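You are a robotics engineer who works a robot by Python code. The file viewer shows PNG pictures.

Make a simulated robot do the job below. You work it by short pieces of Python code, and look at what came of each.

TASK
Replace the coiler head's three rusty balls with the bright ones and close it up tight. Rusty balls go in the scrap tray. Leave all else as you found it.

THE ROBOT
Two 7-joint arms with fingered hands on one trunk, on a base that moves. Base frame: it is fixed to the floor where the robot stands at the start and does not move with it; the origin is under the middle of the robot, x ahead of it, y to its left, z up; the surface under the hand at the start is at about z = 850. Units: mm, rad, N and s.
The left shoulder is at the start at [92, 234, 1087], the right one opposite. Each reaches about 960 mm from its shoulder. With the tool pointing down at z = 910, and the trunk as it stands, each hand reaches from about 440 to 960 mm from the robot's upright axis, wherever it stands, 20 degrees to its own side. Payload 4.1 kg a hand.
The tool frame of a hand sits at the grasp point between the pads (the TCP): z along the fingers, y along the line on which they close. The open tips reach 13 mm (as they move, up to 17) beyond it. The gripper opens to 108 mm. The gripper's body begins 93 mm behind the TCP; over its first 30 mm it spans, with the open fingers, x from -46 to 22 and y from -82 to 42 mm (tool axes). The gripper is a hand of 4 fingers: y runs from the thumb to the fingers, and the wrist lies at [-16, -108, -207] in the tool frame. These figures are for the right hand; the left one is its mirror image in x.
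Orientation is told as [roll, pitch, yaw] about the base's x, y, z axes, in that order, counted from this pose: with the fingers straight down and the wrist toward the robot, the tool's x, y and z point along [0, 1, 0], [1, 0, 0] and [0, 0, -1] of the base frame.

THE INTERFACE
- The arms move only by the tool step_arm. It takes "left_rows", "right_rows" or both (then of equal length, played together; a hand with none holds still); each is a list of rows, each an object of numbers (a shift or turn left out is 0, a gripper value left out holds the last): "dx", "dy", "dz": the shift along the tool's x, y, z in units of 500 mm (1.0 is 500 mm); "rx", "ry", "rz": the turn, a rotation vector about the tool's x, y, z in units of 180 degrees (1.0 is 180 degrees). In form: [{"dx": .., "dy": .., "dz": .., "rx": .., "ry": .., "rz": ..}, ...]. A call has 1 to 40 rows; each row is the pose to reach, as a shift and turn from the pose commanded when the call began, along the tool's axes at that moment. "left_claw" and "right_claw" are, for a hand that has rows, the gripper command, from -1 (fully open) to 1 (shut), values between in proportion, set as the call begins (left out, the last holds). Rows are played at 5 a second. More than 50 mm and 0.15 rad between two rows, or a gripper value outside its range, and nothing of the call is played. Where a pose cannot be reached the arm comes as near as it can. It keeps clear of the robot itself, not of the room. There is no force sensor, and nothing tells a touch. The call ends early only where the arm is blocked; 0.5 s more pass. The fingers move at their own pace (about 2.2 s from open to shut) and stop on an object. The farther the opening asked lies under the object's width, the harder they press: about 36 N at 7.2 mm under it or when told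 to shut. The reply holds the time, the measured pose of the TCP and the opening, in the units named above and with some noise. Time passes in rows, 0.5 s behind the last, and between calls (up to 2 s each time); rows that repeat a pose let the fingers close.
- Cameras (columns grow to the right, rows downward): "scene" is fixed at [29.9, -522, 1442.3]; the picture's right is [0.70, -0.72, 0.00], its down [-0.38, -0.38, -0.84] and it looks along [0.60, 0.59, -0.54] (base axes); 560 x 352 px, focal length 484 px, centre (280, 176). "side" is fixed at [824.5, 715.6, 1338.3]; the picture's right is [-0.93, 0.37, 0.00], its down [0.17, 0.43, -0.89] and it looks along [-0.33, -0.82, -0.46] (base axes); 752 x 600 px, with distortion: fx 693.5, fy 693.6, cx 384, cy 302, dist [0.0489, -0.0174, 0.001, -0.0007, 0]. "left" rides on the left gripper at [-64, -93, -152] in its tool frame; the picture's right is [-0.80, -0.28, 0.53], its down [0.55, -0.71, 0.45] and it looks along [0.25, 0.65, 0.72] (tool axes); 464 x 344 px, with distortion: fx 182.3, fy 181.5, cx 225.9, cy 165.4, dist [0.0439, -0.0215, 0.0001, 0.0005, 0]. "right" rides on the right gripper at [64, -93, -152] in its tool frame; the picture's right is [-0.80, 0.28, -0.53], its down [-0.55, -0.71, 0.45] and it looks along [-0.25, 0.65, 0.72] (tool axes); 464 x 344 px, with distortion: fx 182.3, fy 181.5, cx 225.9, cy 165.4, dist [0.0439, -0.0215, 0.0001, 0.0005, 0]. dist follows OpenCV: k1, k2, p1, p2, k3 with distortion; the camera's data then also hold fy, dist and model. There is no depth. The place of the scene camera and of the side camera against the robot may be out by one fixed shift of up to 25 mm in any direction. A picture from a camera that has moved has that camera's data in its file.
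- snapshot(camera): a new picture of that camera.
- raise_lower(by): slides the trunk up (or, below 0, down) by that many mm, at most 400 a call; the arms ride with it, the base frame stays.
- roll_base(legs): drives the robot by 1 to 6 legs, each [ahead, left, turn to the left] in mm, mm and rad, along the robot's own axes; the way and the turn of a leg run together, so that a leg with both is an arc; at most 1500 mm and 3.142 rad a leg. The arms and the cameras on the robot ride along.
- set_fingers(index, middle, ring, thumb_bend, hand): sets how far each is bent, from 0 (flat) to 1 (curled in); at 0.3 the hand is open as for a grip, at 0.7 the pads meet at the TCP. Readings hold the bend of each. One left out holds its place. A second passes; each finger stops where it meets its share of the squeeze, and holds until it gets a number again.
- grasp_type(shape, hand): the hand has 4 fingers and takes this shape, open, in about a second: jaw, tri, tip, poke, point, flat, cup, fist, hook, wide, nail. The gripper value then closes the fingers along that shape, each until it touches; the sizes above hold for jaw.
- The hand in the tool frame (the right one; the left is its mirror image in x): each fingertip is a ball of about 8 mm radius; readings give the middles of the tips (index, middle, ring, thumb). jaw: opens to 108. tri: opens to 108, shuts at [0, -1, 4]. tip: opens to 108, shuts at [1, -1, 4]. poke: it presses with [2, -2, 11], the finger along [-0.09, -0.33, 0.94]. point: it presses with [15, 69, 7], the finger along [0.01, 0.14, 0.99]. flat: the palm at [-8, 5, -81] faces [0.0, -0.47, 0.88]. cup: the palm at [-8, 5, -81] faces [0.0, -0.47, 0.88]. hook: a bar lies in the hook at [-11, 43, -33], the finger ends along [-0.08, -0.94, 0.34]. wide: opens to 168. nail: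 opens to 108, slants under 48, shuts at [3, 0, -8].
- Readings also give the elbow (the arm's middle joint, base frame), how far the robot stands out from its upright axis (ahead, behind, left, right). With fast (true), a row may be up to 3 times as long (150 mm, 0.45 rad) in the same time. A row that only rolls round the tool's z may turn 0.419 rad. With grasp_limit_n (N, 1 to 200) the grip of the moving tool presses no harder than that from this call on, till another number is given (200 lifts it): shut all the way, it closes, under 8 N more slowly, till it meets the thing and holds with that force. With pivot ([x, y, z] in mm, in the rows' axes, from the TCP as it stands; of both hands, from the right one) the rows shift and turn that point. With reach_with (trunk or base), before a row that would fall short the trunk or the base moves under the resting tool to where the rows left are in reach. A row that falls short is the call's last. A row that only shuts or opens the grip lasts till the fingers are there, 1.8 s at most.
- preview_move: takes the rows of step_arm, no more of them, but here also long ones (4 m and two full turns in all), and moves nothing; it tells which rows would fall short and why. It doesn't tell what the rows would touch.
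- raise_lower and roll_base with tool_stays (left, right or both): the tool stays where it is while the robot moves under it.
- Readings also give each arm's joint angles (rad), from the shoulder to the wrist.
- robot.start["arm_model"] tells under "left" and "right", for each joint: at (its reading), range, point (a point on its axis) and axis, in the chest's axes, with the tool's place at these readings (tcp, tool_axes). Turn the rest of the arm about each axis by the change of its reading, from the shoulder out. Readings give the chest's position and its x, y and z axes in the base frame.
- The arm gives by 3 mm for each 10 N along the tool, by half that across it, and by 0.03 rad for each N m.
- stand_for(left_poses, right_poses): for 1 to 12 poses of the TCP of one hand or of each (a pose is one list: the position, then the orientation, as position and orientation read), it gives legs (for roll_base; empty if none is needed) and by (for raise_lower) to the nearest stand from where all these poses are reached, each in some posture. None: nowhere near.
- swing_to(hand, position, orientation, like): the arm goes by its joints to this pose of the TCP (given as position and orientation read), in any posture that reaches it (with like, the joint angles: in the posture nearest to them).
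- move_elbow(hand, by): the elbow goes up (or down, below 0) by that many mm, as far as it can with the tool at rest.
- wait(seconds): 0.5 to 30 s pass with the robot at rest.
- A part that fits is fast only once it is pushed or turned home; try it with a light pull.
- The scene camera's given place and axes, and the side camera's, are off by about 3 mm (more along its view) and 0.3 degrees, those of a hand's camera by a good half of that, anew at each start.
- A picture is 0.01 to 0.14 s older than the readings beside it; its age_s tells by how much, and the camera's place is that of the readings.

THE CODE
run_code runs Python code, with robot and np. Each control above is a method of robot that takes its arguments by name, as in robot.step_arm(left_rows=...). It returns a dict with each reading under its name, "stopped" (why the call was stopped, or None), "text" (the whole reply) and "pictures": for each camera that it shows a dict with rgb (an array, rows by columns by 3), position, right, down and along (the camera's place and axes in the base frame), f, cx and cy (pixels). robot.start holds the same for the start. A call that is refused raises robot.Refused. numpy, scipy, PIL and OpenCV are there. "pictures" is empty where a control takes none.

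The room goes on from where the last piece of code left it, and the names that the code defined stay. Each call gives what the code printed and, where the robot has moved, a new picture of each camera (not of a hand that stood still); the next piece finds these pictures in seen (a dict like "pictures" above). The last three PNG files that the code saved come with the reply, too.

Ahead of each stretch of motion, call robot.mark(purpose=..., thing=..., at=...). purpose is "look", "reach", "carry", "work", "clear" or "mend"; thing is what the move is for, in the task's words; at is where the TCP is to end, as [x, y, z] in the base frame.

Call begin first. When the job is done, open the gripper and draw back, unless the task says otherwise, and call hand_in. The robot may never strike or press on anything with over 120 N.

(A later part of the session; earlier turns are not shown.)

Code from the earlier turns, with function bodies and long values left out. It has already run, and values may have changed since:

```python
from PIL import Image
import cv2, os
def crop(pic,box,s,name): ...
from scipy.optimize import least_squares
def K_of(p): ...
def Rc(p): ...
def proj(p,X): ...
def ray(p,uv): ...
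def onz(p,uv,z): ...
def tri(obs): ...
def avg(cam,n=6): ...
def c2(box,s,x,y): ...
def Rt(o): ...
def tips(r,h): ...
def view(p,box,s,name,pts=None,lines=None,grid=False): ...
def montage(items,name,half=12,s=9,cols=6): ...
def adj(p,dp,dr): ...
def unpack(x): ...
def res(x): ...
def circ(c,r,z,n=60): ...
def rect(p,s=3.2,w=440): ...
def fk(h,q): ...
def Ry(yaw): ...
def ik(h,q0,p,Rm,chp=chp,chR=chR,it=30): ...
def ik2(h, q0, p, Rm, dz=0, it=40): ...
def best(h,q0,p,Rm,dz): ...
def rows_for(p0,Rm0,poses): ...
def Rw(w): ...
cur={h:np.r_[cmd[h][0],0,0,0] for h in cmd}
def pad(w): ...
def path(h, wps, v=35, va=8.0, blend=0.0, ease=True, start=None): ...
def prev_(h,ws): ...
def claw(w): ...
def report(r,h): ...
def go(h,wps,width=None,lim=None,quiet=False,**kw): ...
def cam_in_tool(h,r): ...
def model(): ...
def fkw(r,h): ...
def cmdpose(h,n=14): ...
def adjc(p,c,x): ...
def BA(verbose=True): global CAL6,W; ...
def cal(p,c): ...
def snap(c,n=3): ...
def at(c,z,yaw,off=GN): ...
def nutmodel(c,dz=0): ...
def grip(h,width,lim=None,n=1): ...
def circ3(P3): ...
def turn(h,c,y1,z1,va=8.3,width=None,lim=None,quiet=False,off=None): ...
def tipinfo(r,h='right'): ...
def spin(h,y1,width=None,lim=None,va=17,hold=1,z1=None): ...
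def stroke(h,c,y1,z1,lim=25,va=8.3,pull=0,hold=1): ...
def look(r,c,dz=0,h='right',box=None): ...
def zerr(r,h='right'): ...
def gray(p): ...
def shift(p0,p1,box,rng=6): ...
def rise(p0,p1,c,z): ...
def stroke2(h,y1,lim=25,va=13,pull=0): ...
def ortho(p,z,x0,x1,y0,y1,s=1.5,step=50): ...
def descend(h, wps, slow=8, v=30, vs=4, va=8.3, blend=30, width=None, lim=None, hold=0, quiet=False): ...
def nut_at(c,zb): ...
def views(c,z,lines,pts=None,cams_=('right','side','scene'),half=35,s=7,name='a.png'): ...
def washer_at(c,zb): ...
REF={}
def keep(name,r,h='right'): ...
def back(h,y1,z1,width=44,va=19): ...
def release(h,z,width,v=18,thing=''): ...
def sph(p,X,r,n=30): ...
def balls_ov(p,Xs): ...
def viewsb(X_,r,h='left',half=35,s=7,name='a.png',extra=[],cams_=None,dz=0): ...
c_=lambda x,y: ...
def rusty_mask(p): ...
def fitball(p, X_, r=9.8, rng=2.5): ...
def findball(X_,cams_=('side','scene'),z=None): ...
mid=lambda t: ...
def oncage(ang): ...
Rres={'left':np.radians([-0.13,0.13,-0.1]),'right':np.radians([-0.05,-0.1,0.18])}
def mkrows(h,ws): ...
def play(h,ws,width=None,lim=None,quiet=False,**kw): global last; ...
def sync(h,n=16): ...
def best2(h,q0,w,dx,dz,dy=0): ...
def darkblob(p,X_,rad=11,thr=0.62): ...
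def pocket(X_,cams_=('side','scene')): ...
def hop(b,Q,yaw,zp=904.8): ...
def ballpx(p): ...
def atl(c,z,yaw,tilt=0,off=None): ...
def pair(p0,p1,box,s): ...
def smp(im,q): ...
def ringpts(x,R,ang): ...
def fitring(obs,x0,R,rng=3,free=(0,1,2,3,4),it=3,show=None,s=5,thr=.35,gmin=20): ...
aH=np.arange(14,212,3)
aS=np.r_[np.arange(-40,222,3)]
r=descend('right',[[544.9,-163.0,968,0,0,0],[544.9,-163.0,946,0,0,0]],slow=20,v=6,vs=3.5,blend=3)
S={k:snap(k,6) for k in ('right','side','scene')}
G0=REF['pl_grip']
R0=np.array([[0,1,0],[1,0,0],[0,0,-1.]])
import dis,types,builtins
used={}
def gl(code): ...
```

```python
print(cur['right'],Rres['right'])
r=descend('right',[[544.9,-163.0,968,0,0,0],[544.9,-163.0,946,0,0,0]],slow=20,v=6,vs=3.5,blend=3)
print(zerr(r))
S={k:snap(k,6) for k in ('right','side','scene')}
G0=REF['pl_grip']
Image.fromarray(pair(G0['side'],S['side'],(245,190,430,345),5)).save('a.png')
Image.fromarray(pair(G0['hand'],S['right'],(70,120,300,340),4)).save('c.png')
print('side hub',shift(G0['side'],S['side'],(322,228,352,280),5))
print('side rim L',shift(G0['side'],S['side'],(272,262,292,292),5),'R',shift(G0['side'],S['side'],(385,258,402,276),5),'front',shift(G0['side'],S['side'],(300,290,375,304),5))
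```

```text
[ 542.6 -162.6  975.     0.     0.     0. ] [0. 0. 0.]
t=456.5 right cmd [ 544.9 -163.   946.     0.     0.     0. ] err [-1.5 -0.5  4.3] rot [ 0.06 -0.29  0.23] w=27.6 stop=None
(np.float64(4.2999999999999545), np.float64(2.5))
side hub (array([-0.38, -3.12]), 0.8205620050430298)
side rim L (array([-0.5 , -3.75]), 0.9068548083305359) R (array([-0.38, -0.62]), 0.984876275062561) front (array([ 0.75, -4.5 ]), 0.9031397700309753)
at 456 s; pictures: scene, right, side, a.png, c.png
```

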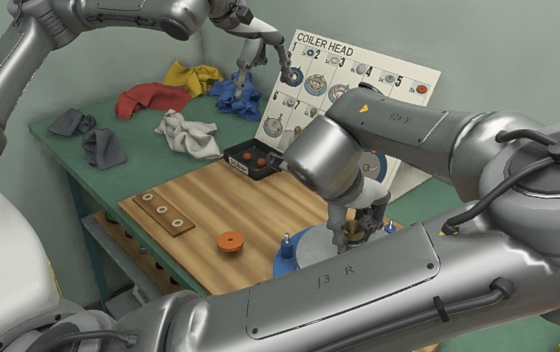

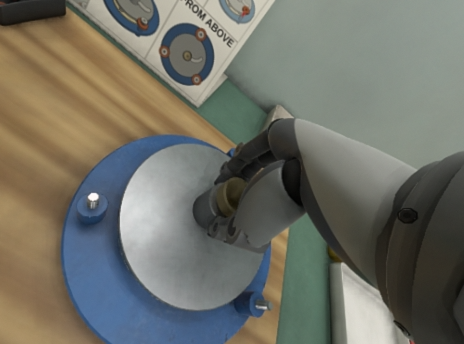

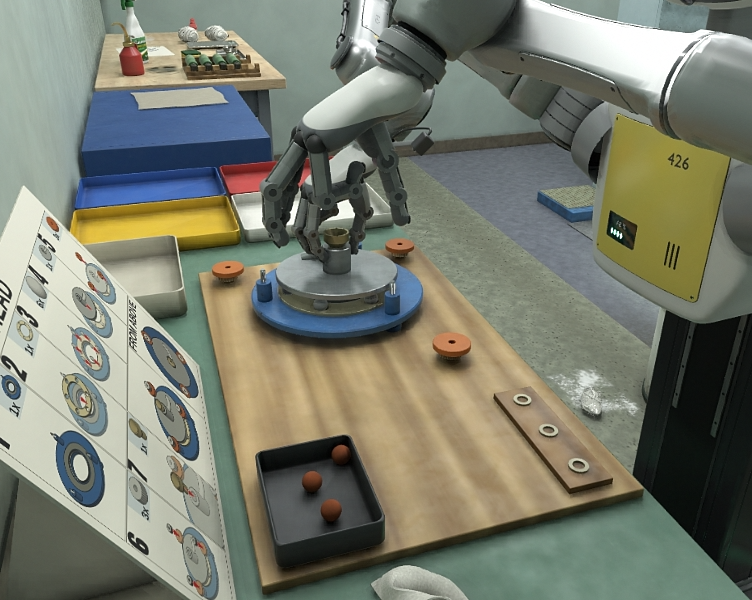

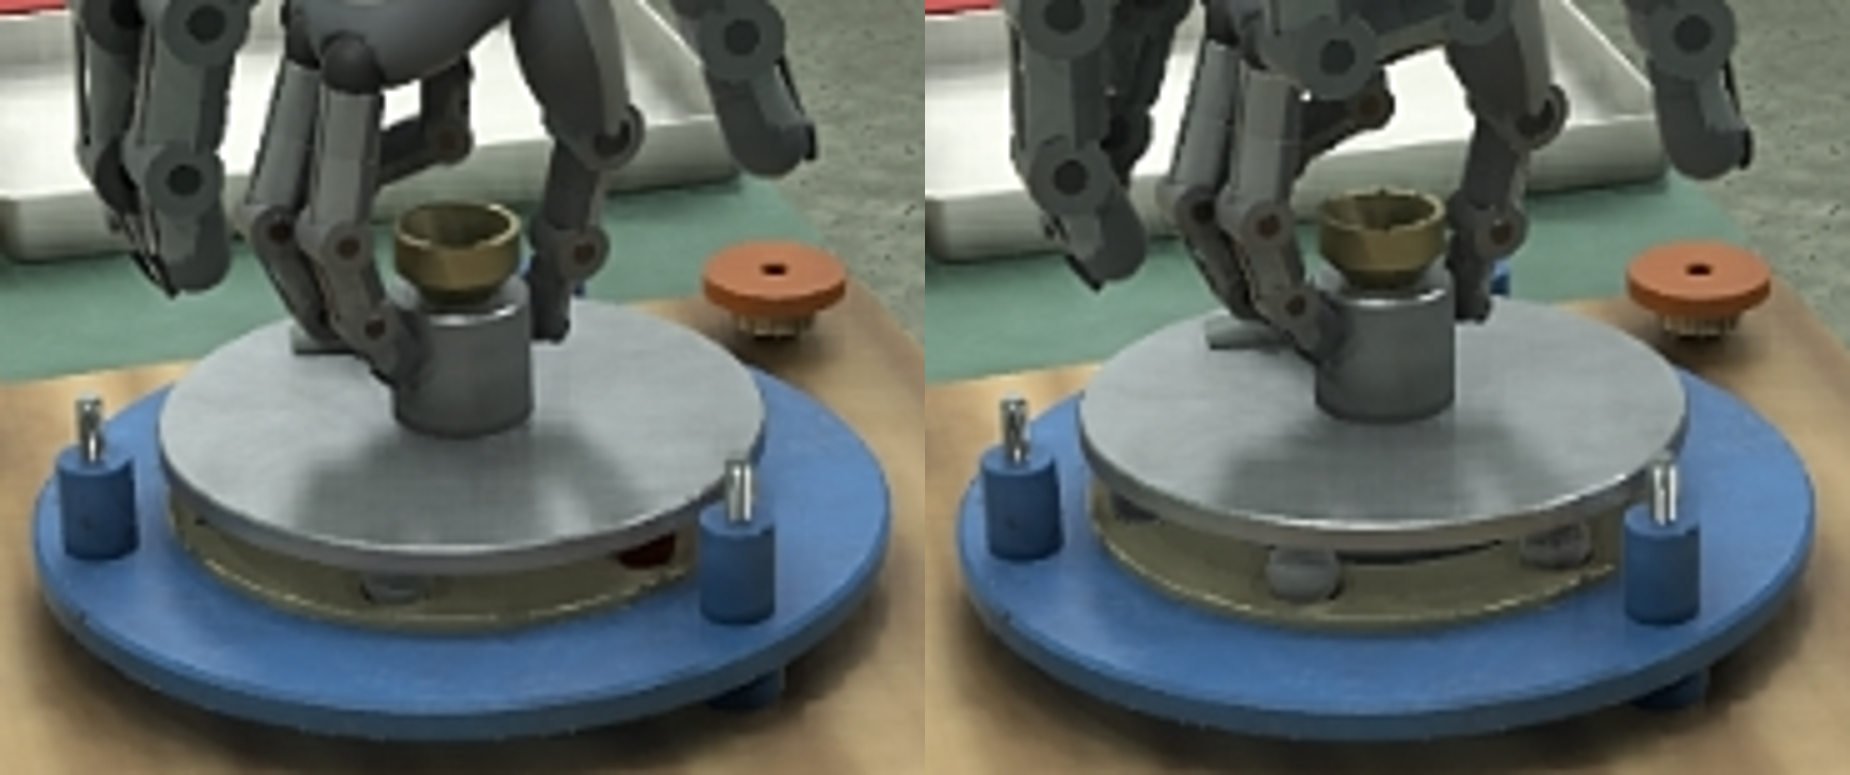

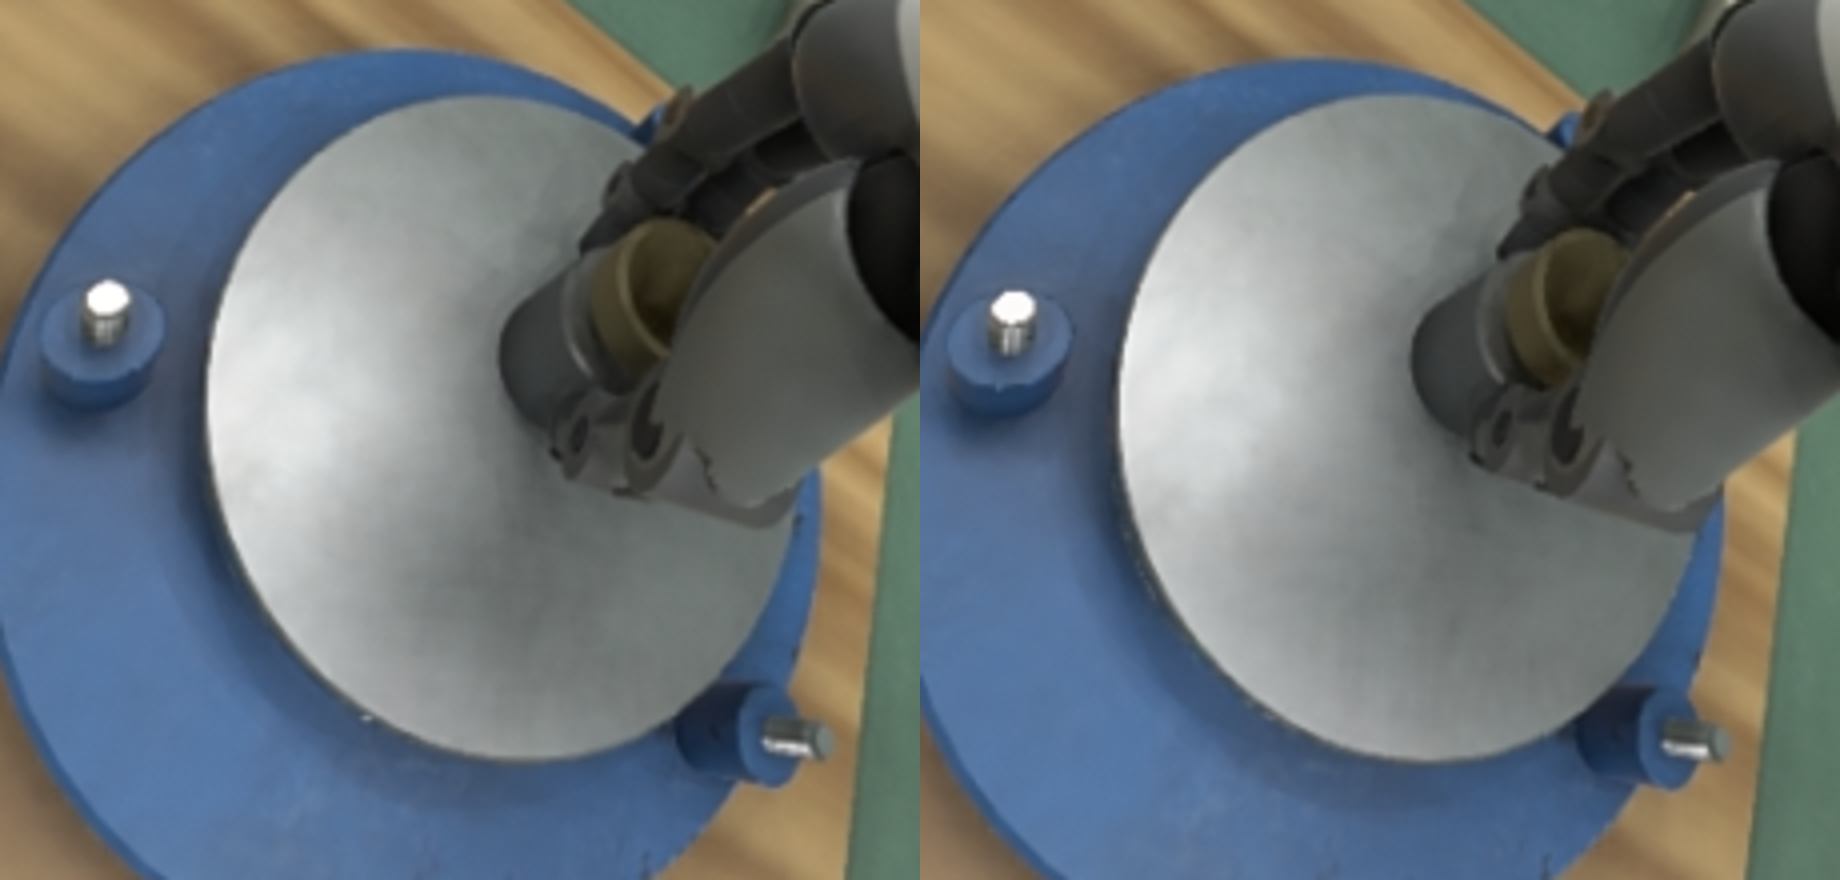

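```python
for RR in (90,89.3):
    print('seated',fitring([(G0['side'],aS)],[542.8,-162.9,917.5,0,0],RR,free=(0,2,3,4)))
    print('now',fitring([(S['side'],aS)],[543,-162.9,921.5,0.035,0],RR,free=(0,2,3,4)))
    print('now',fitring([(S['right'],aH),(S['side'],aS)],[543,-162.9,921.5,0.035,0],RR,show='c.png'))
# hand camera: rim against the studs
for nm,bx in (('A',(84,190,110,222)),('C',(244,292,282,316)),('blue top',(120,128,200,150)),('blue left',(62,200,80,300))):
    print(nm,shift(G0['hand'],S['right'],bx,6))
for nm,bx in (('rimL',(118,200,128,240)),('rimT',(170,140,210,149)),('rimB',(190,304,220,314)),('hub',(190,195,205,225))):
    print(nm,shift(G0['hand'],S['right'],bx,4))
Image.fromarray(np.vstack([view(G0['side'],(270,270,405,325),12,None),view(S['side'],(270,270,405,325),12,None)])).save('a.png')
Image.fromarray(np.vstack([view(REF['pl_aside']['side'],(205,130,330,205),12,None)])).save('b.png')
print(r['right_fingertips'])
```

```text
seated (array([ 541.06, -162.9 ,  916.09,    0.85,    0.02]), np.float64(0.35), [88])
now (array([ 543.18, -162.9 ,  921.05,    2.07,   -1.63]), np.float64(0.31), [88])
now (array([ 543.81, -166.32,  920.45,    0.18,   -2.33]), np.float64(0.36), [64, 87])
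seated (array([ 541.55, -162.9 ,  916.35,    0.43,    0.2 ]), np.float64(0.25), [88])
now (array([ 542.46, -162.9 ,  920.54,    2.15,   -1.28]), np.float64(0.24), [88])
now (array([ 542.87, -165.81,  919.72,    1.74,   -1.15]), np.float64(0.38), [66, 88])
A (array([-3.5 ,  2.25]), 0.9857383370399475)
C (array([-5.25,  0.62]), 0.9889452457427979)
blue top (array([-4.25,  0.62]), 0.9322426915168762)
blue left (array([-3.25,  2.  ]), 0.986135721206665)
rimL (array([-2.12,  1.25]), 0.9952934384346008)
rimT (array([-3.88,  0.12]), 0.9454910159111023)
rimB (array([-3.75,  0.25]), 0.9943773150444031)
hub (array([-2.,  1.]), 0.9975324273109436)
[[9.3, 21.7, 3.2], [-10.6, 22.6, 2.6], [-27.2, -4.4, -71.1], [-1.8, -26.8, 3.0]]
at 456 s; pictures: c.png, a.png, b.png
```

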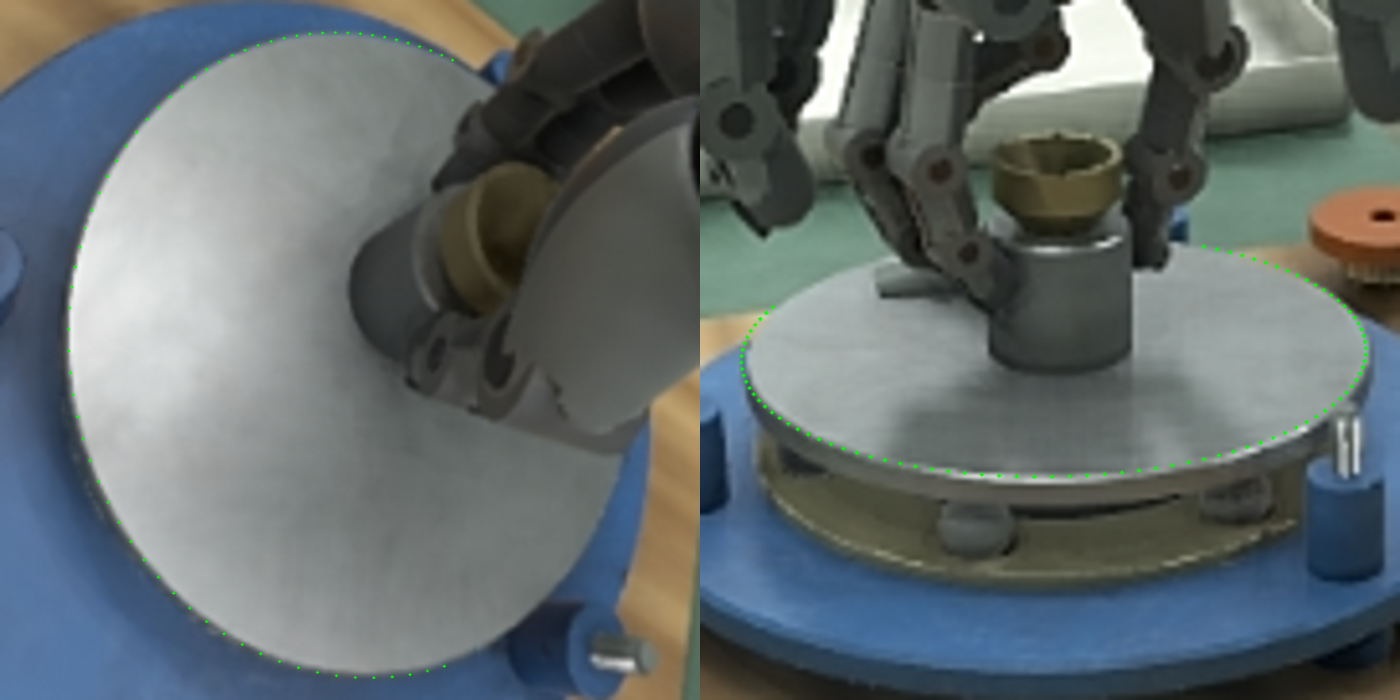

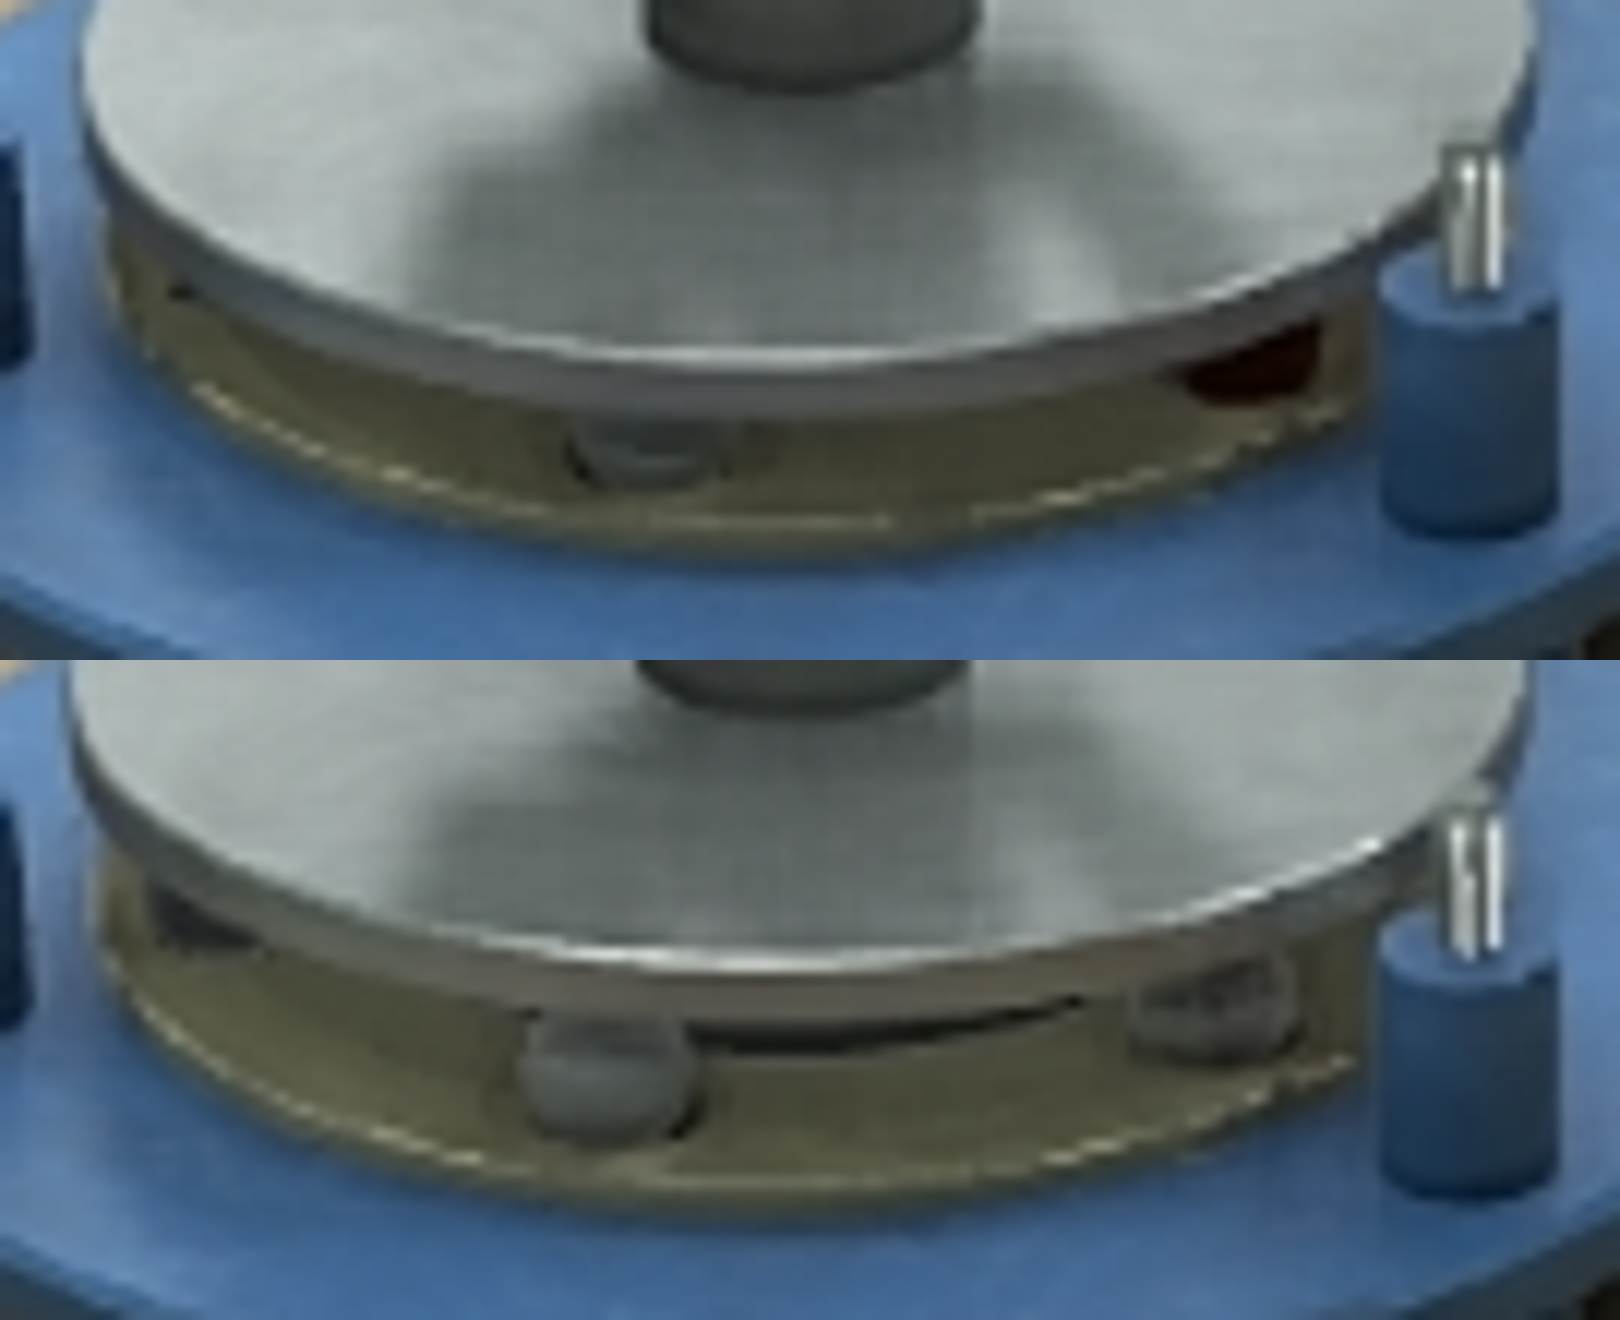

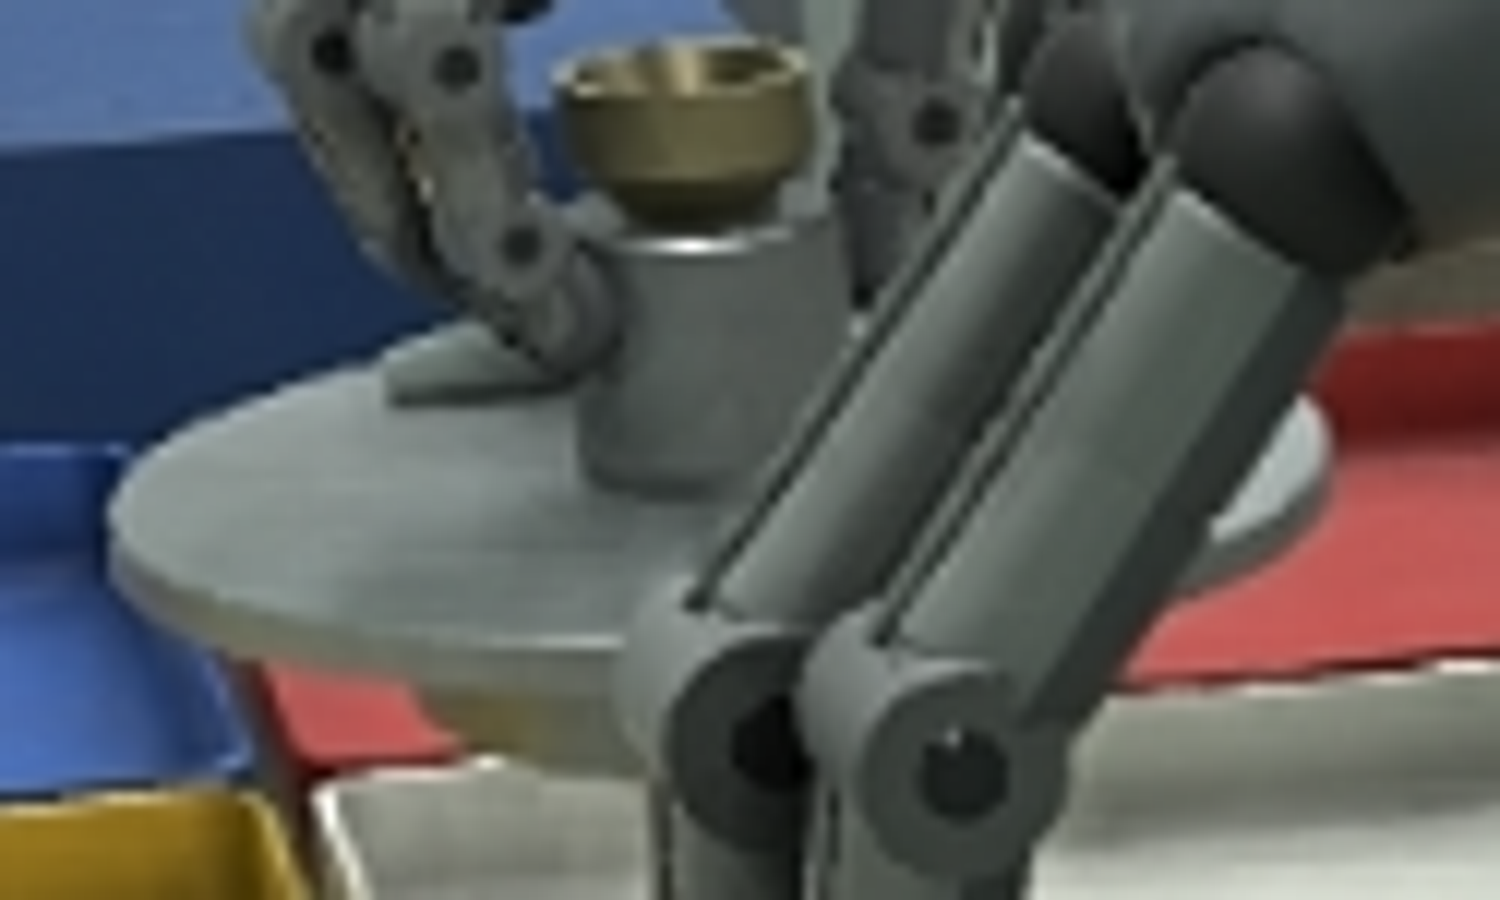

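```python
robot.mark(purpose='work',thing='top plate into the bore',at=[543.1,-164.8,945.5])
r=play('right',[[544.4,-163.5,948,0,0,0],[543.6,-164.3,948.5,0,0,0],[543.1,-164.8,947.5,0,0,0],[543.1,-164.8,946,0,0,0],[543.1,-164.8,945.5,0,0,0]])
print(zerr(r))
S={k:snap(k,6) for k in ('right','side')}
print('now',fitring([(S['side'],aS)],[542,-162.9,917.5,0.0,0],89.3,free=(0,2,3,4)))
Image.fromarray(pair(G0['side'],S['side'],(245,190,430,345),5)).save('a.png')
print('side hub',shift(G0['side'],S['side'],(322,228,352,280),5))
print('side rim L',shift(G0['side'],S['side'],(272,262,292,292),5),'R',shift(G0['side'],S['side'],(385,258,402,276),5),'front',shift(G0['side'],S['side'],(300,290,375,304),5))
```

```text
t=458.0 right cmd [ 543.1 -164.8  945.5    0.     0.     0. ] err [0.5 0.7 1.6] rot [-0.06 -0.11  0.29] w=26.6 stop=None
(np.float64(1.6000000000000227), np.float64(1.400000000000091))
now (array([ 541.54, -162.9 ,  916.66,    0.47,    0.18]), np.float64(0.28), [87])
side hub (array([-0.12, -0.25]), 0.9085943698883057)
side rim L (array([ 0.  , -0.25]), 0.9932260513305664) R (array([-0.12, -0.12]), 0.9976965188980103) front (array([ 0.  , -0.25]), 0.9729700684547424)
at 458 s; pictures: scene, right, side, a.png
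```

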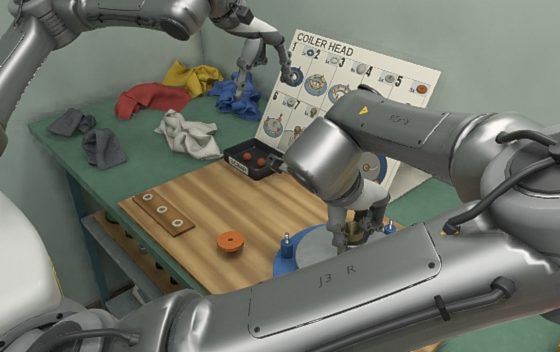

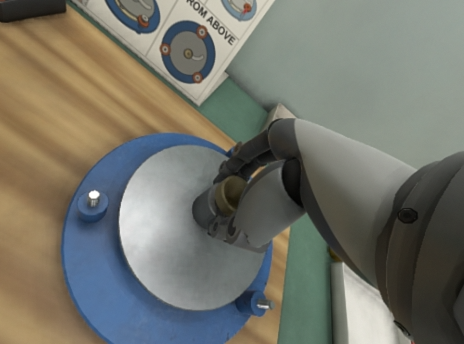

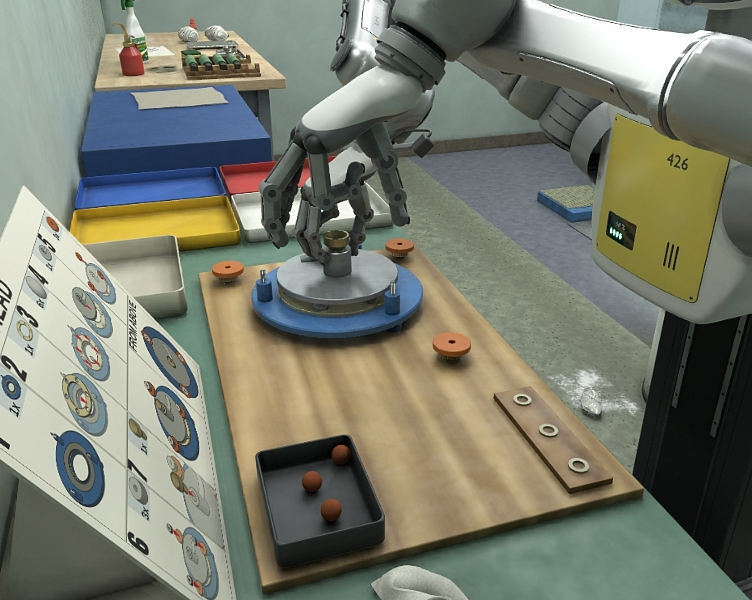

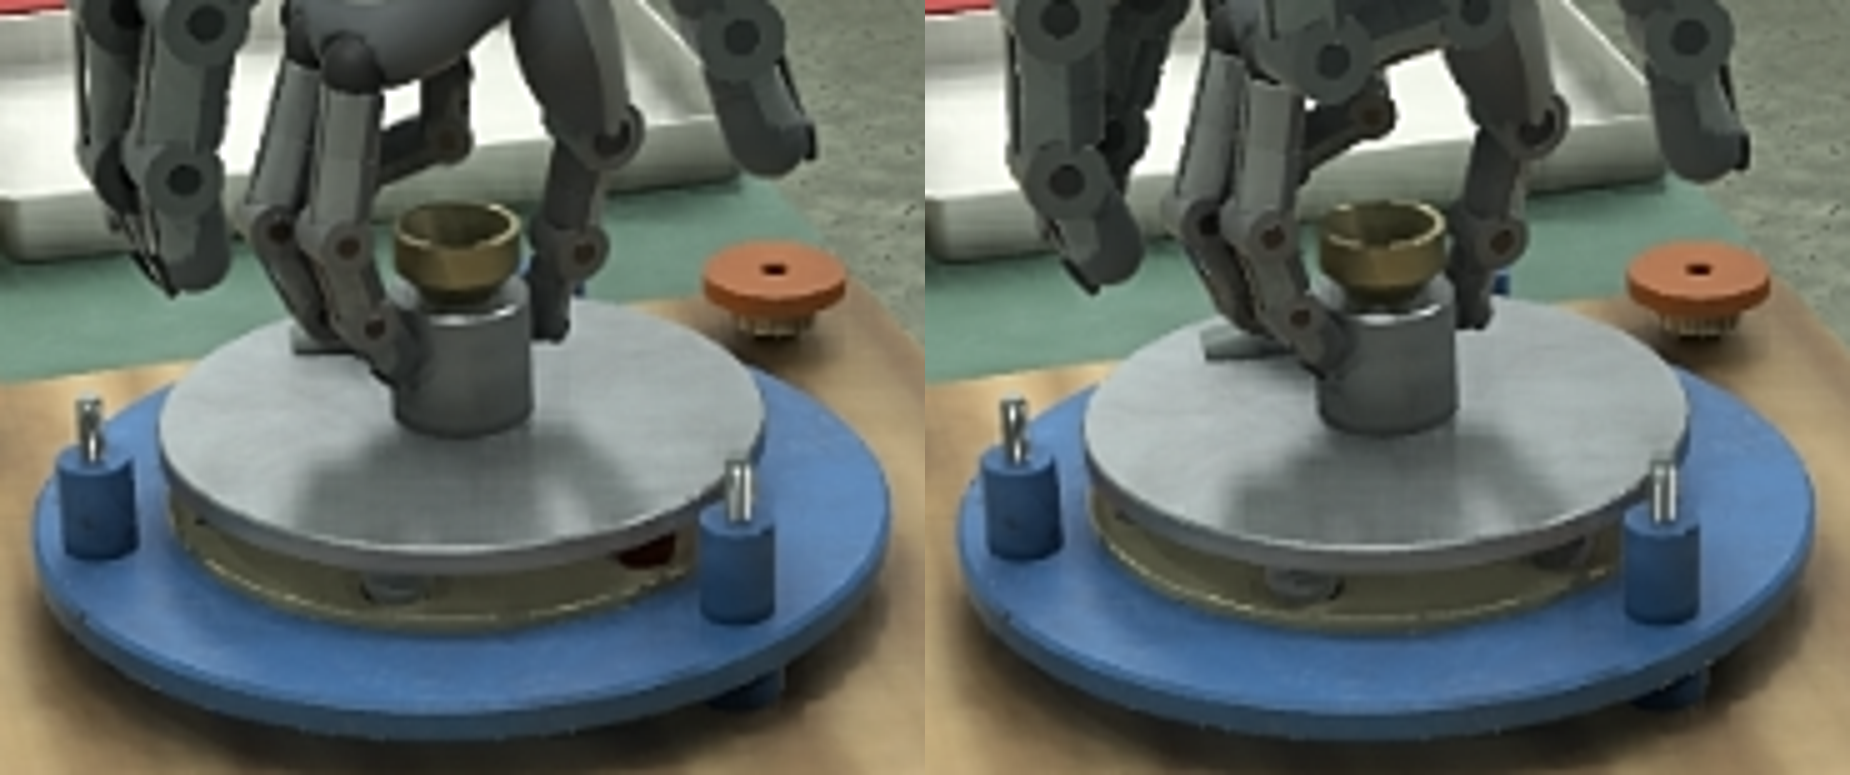

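```python
for k in ('wA_open','wA_grip','wA_up','wA_down','wC_open','wC_grip','wC_up','wC_down','wB_open','wB_grip','wB_up','wB_down'):
    q=REF[k]; print(k,q['cur'],q['r']['right_position'],q['r']['right_gripper_width'],q['r']['right_fingertips'][:2],q['r']['right_fingertips'][3],q['r']['right_joint angles'])
robot.mark(purpose='clear',thing='top plate',at=[543.,-164.,990.])
r=play('right',[cur['right'].copy(),[543.1,-164.5,952,0,0,0],[543.1,-164.3,968,0,0,0],[543.1,-164,990,0,0,0]],width=66,quiet=True)
w=np.array([454.71,38.25,887.0,20,0,0])
robot.mark(purpose='reach',thing='first washer',at=[float(x) for x in w[:3]])
r=descend('right',[[540,-158,1003,1,0,0],[458,30,975,20,0,0],[454.71,38.25,930,20,0,0],w],slow=12,v=32,vs=6,blend=30)
print(zerr(r))
def cmp3(name,boxh=(150,140,290,280),half=45,out='a.png'):
    q=REF[name]; Sn={k:snap(k,5) for k in ('right','side','scene')}
    c=q['cur'][:3]; rows=[]
    for a,bb,cc in ((q['hand'],q['side'],q['scene']),(Sn['right'],Sn['side'],Sn['scene'])):
        u=proj(q['side'],c)[0].astype(int); v=proj(q['scene'],c)[0].astype(int)
        rows.append(np.hstack([cv2.resize(x,(600,600),interpolation=cv2.INTER_CUBIC) for x in (view(a,boxh,4,None),view(bb,(u[0]-half,u[1]-half,u[0]+half,u[1]+half),6,None),view(cc,(v[0]-half,v[1]-half,v[0]+half,v[1]+half),6,None))]))
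    Image.fromarray(np.vstack(rows)).save(out); return Sn
Sn=cmp3('wA_down')
```

```text
wA_open [494.62 -64.37 925.7   33.     0.     0.  ] [495.3, -65.8, 925.3] 63.9 [[9.9, 40.2, 4.4], [-8.5, 39.4, 4.2]] [-4.2, -40.6, 1.8] [1.939, 1.087, -1.705, 2.169, -1.822, 0.84, -2.053]
wA_grip [494.62 -64.37 925.7   33.     0.     0.  ] [495.1, -65.9, 925.4] 44.6 [[8.7, 28.0, 5.2], [-8.9, 29.2, 3.9]] [-3.5, -30.5, 2.1] [1.939, 1.087, -1.705, 2.169, -1.822, 0.84, -2.053]
wA_up [494.62 -64.37 948.7   33.     0.     0.  ] [494.5, -64.9, 948.8] 42.9 [[8.7, 28.0, 5.2], [-8.9, 28.0, 3.9]] [-3.5, -30.5, 2.1] [1.97, 1.108, -1.686, 2.155, -1.745, 0.855, -2.108]
wA_down [454.71  38.25 886.6   20.     0.     0.  ] [455.1, 41.0, 888.0] 42.2 [[10.9, 27.2, 5.3], [-10.2, 28.7, 4.1]] [-3.5, -30.5, 2.1] [2.011, 0.654, -1.674, 2.157, -1.983, 1.114, -1.382]
wC_open [ 481.26 -253.87  925.7  -208.      0.      0.  ] [479.6, -255.5, 924.3] 65.5 [[9.5, 40.0, 4.3], [-8.8, 40.8, 3.6]] [-3.6, -41.0, 3.7] [1.93, 1.22, -2.162, 1.707, -0.565, 1.436, 0.895]
wC_grip [ 481.26 -253.87  925.7  -208.      0.      0.  ] [480.0, -254.7, 925.4] 42.5 [[9.5, 28.2, 3.0], [-8.1, 28.4, 3.5]] [-3.9, -30.5, 3.2] [1.93, 1.22, -2.161, 1.705, -0.565, 1.436, 0.894]
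wC_up [ 481.26 -253.87  948.7  -208.      0.      0.  ] [480.4, -254.1, 949.0] 41.2 [[9.1, 26.9, 4.5], [-10.0, 27.6, 4.5]] [-3.9, -30.5, 3.2] [1.963, 1.232, -2.145, 1.698, -0.553, 1.482, 0.913]
wC_down [ 386.1 -289.9  885.3 -214.     0.     0. ] [385.9, -289.9, 886.8] 42.4 [[9.1, 26.9, 4.5], [-10.0, 27.6, 4.5]] [-3.9, -30.5, 3.2] [1.836, 1.484, -2.129, 2.007, -0.728, 1.3, 1.037]
wB_open [ 650.36 -169.88  925.7  -279.      0.      0.  ] [650.8, -169.5, 924.3] 64.2 [[9.4, 40.5, 3.9], [-9.8, 40.3, 4.0]] [-3.7, -41.2, 3.3] [1.902, 1.072, -2.19, 1.497, -0.258, 0.791, 1.74]
wB_grip [ 650.36 -169.88  925.7  -279.      0.      0.  ] [650.7, -169.5, 924.8] 41.9 [[8.9, 27.8, 4.7], [-10.2, 27.9, 3.7]] [-2.5, -29.8, 2.7] [1.902, 1.072, -2.19, 1.497, -0.258, 0.791, 1.74]
wB_up [ 650.36 -169.88  948.7  -279.      0.      0.  ] [650.3, -170.4, 949.2] 42.2 [[8.9, 27.8, 4.7], [-10.2, 27.9, 3.7]] [-2.9, -30.8, 2.2] [1.941, 1.082, -2.192, 1.491, -0.262, 0.827, 1.763]
wB_down [ 680.56 -304.38  885.8  -279.      0.      0.  ] [680.6, -302.8, 887.6] 42.2 [[9.8, 28.3, 4.4], [-10.2, 27.9, 3.7]] [-2.9, -30.8, 2.2] [1.696, 1.166, -2.115, 1.239, -0.271, 1.012, 1.518]
t=464.8 right cmd [454.71  38.25 887.    20.     0.     0.  ] err [ 0.79 -1.05  0.1 ] rot [-0.31  0.19  0.05] w=64.7 stop=None
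(np.float64(0.10000000000002274), np.float64(-0.7000000000000455))
at 465 s; pictures: scene, right, side, a.png
```

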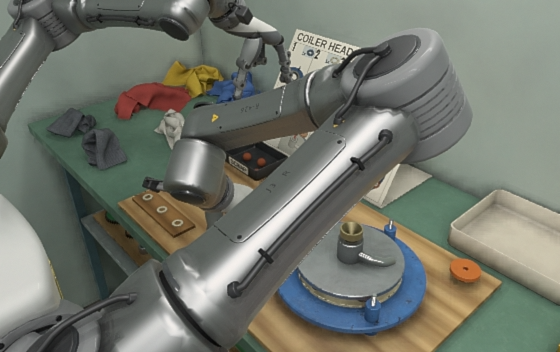

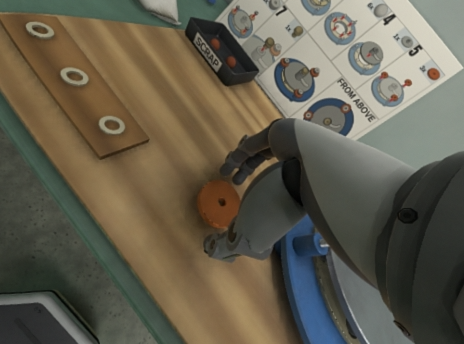

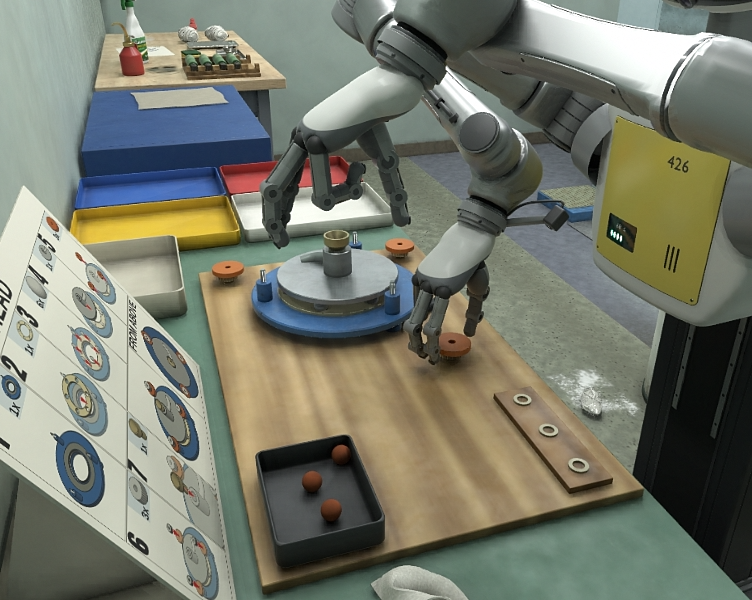

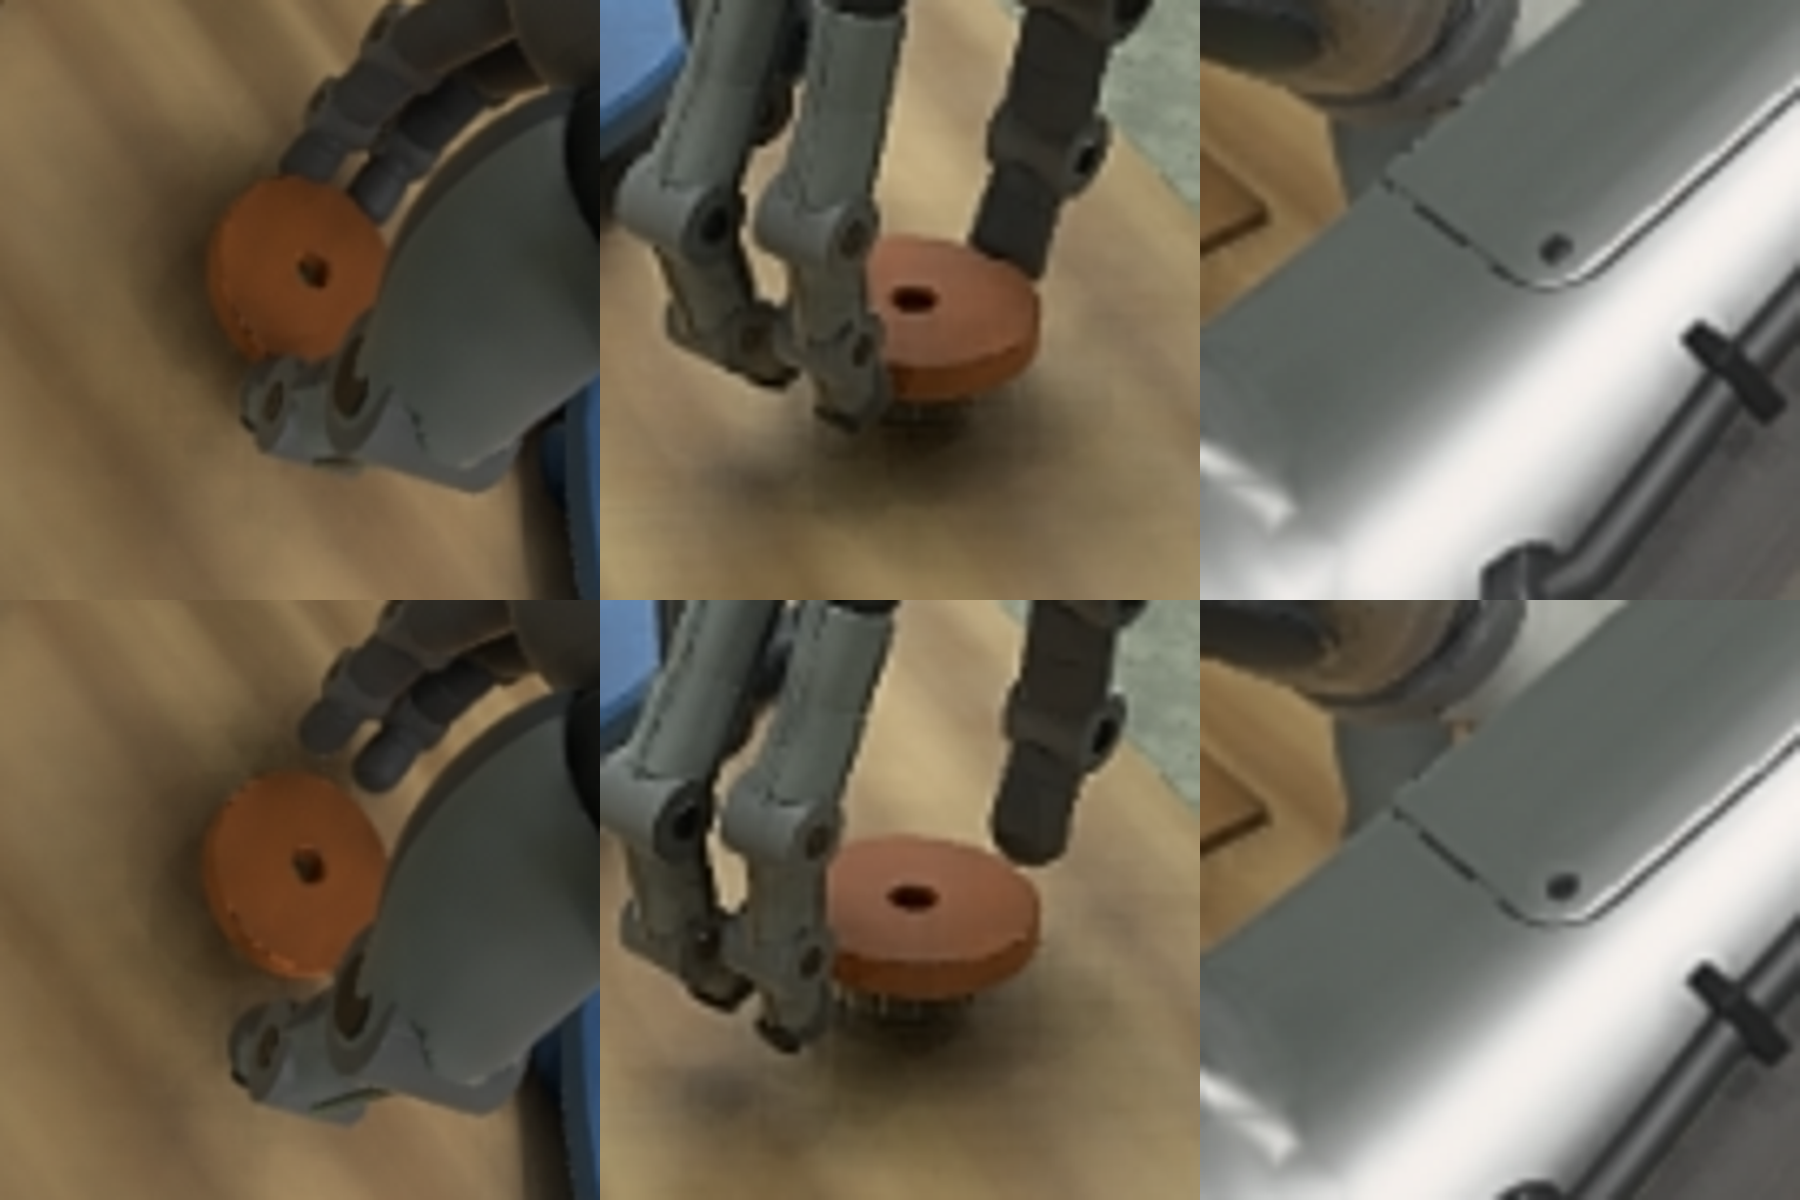

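```python
def holepx(p,c0=(222,203),rad=9):
    im=p['rgb'].astype(np.float32); y0,x0=c0[1]-rad,c0[0]-rad
    g=cv2.resize(im[y0:y0+2*rad+1,x0:x0+2*rad+1,0],None,fx=8,fy=8,interpolation=cv2.INTER_CUBIC)
    bg=np.percentile(g,70); m=np.clip((bg*.85-g)/bg,0,.15)
    ys,xs=np.mgrid[:g.shape[0],:g.shape[1]]
    return np.round([(m*xs).sum()/m.sum()/8+x0-.44,(m*ys).sum()/m.sum()/8+y0-.44],2)
for k in ('wA_up','wA_down','wB_up','wB_down','wC_up','wC_down'): print(k,holepx(REF[k]['hand'],rad=7))
print('now open',holepx(Sn['right'],(221,202),7))
r=grip('right',0,lim=10)
print('gripped',holepx(snap('right',4),(221,202),7), r['right_fingertips'])
assert 38<r['right_gripper_width']<47
w=REF['wA_up']['cur'].copy()
robot.mark(purpose='carry',thing='first washer onto its stud',at=[float(w[0]),float(w[1]),925.7])
c0=cur['right'].copy()
r=descend('right',[[c0[0],c0[1],893,20,0,0],[c0[0]+3,c0[1]-8,966,22,0,0],[w[0],w[1],966,33,0,0],w],slow=6,v=22,vs=4,blend=22)
Sn=cmp3('wA_up')
print('carried',holepx(Sn['right'],(222,203),7))
```

```text
wA_up [222.25 203.02]
wA_down [222.83 202.95]
wB_up [224.1  203.09]
wB_down [222.84 202.66]
wC_up [223.86 203.24]
wC_down [223.94 202.97]
now open [221.6  201.76]
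t=466.7 right cmd [454.71  38.25 887.    20.     0.     0.  ] err [ 0.79 -1.05  0.1 ] rot [-0.31  0.19  0.05] w=44.7 stop=None
gripped [221.29 201.16] [[9.4, 29.3, 4.3], [-9.1, 28.5, 3.5], [-27.1, -7.2, -65.4], [-3.2, -31.8, 1.4]]
t=469.6 right cmd [494.62 -64.37 948.7   33.     0.     0.  ] err [-0.02 -0.33  0.4 ] rot [-0.09  0.14 -0.23] w=42.6 stop=None
carried [220.33 201.53]
at 470 s; pictures: scene, right, side, a.png
```

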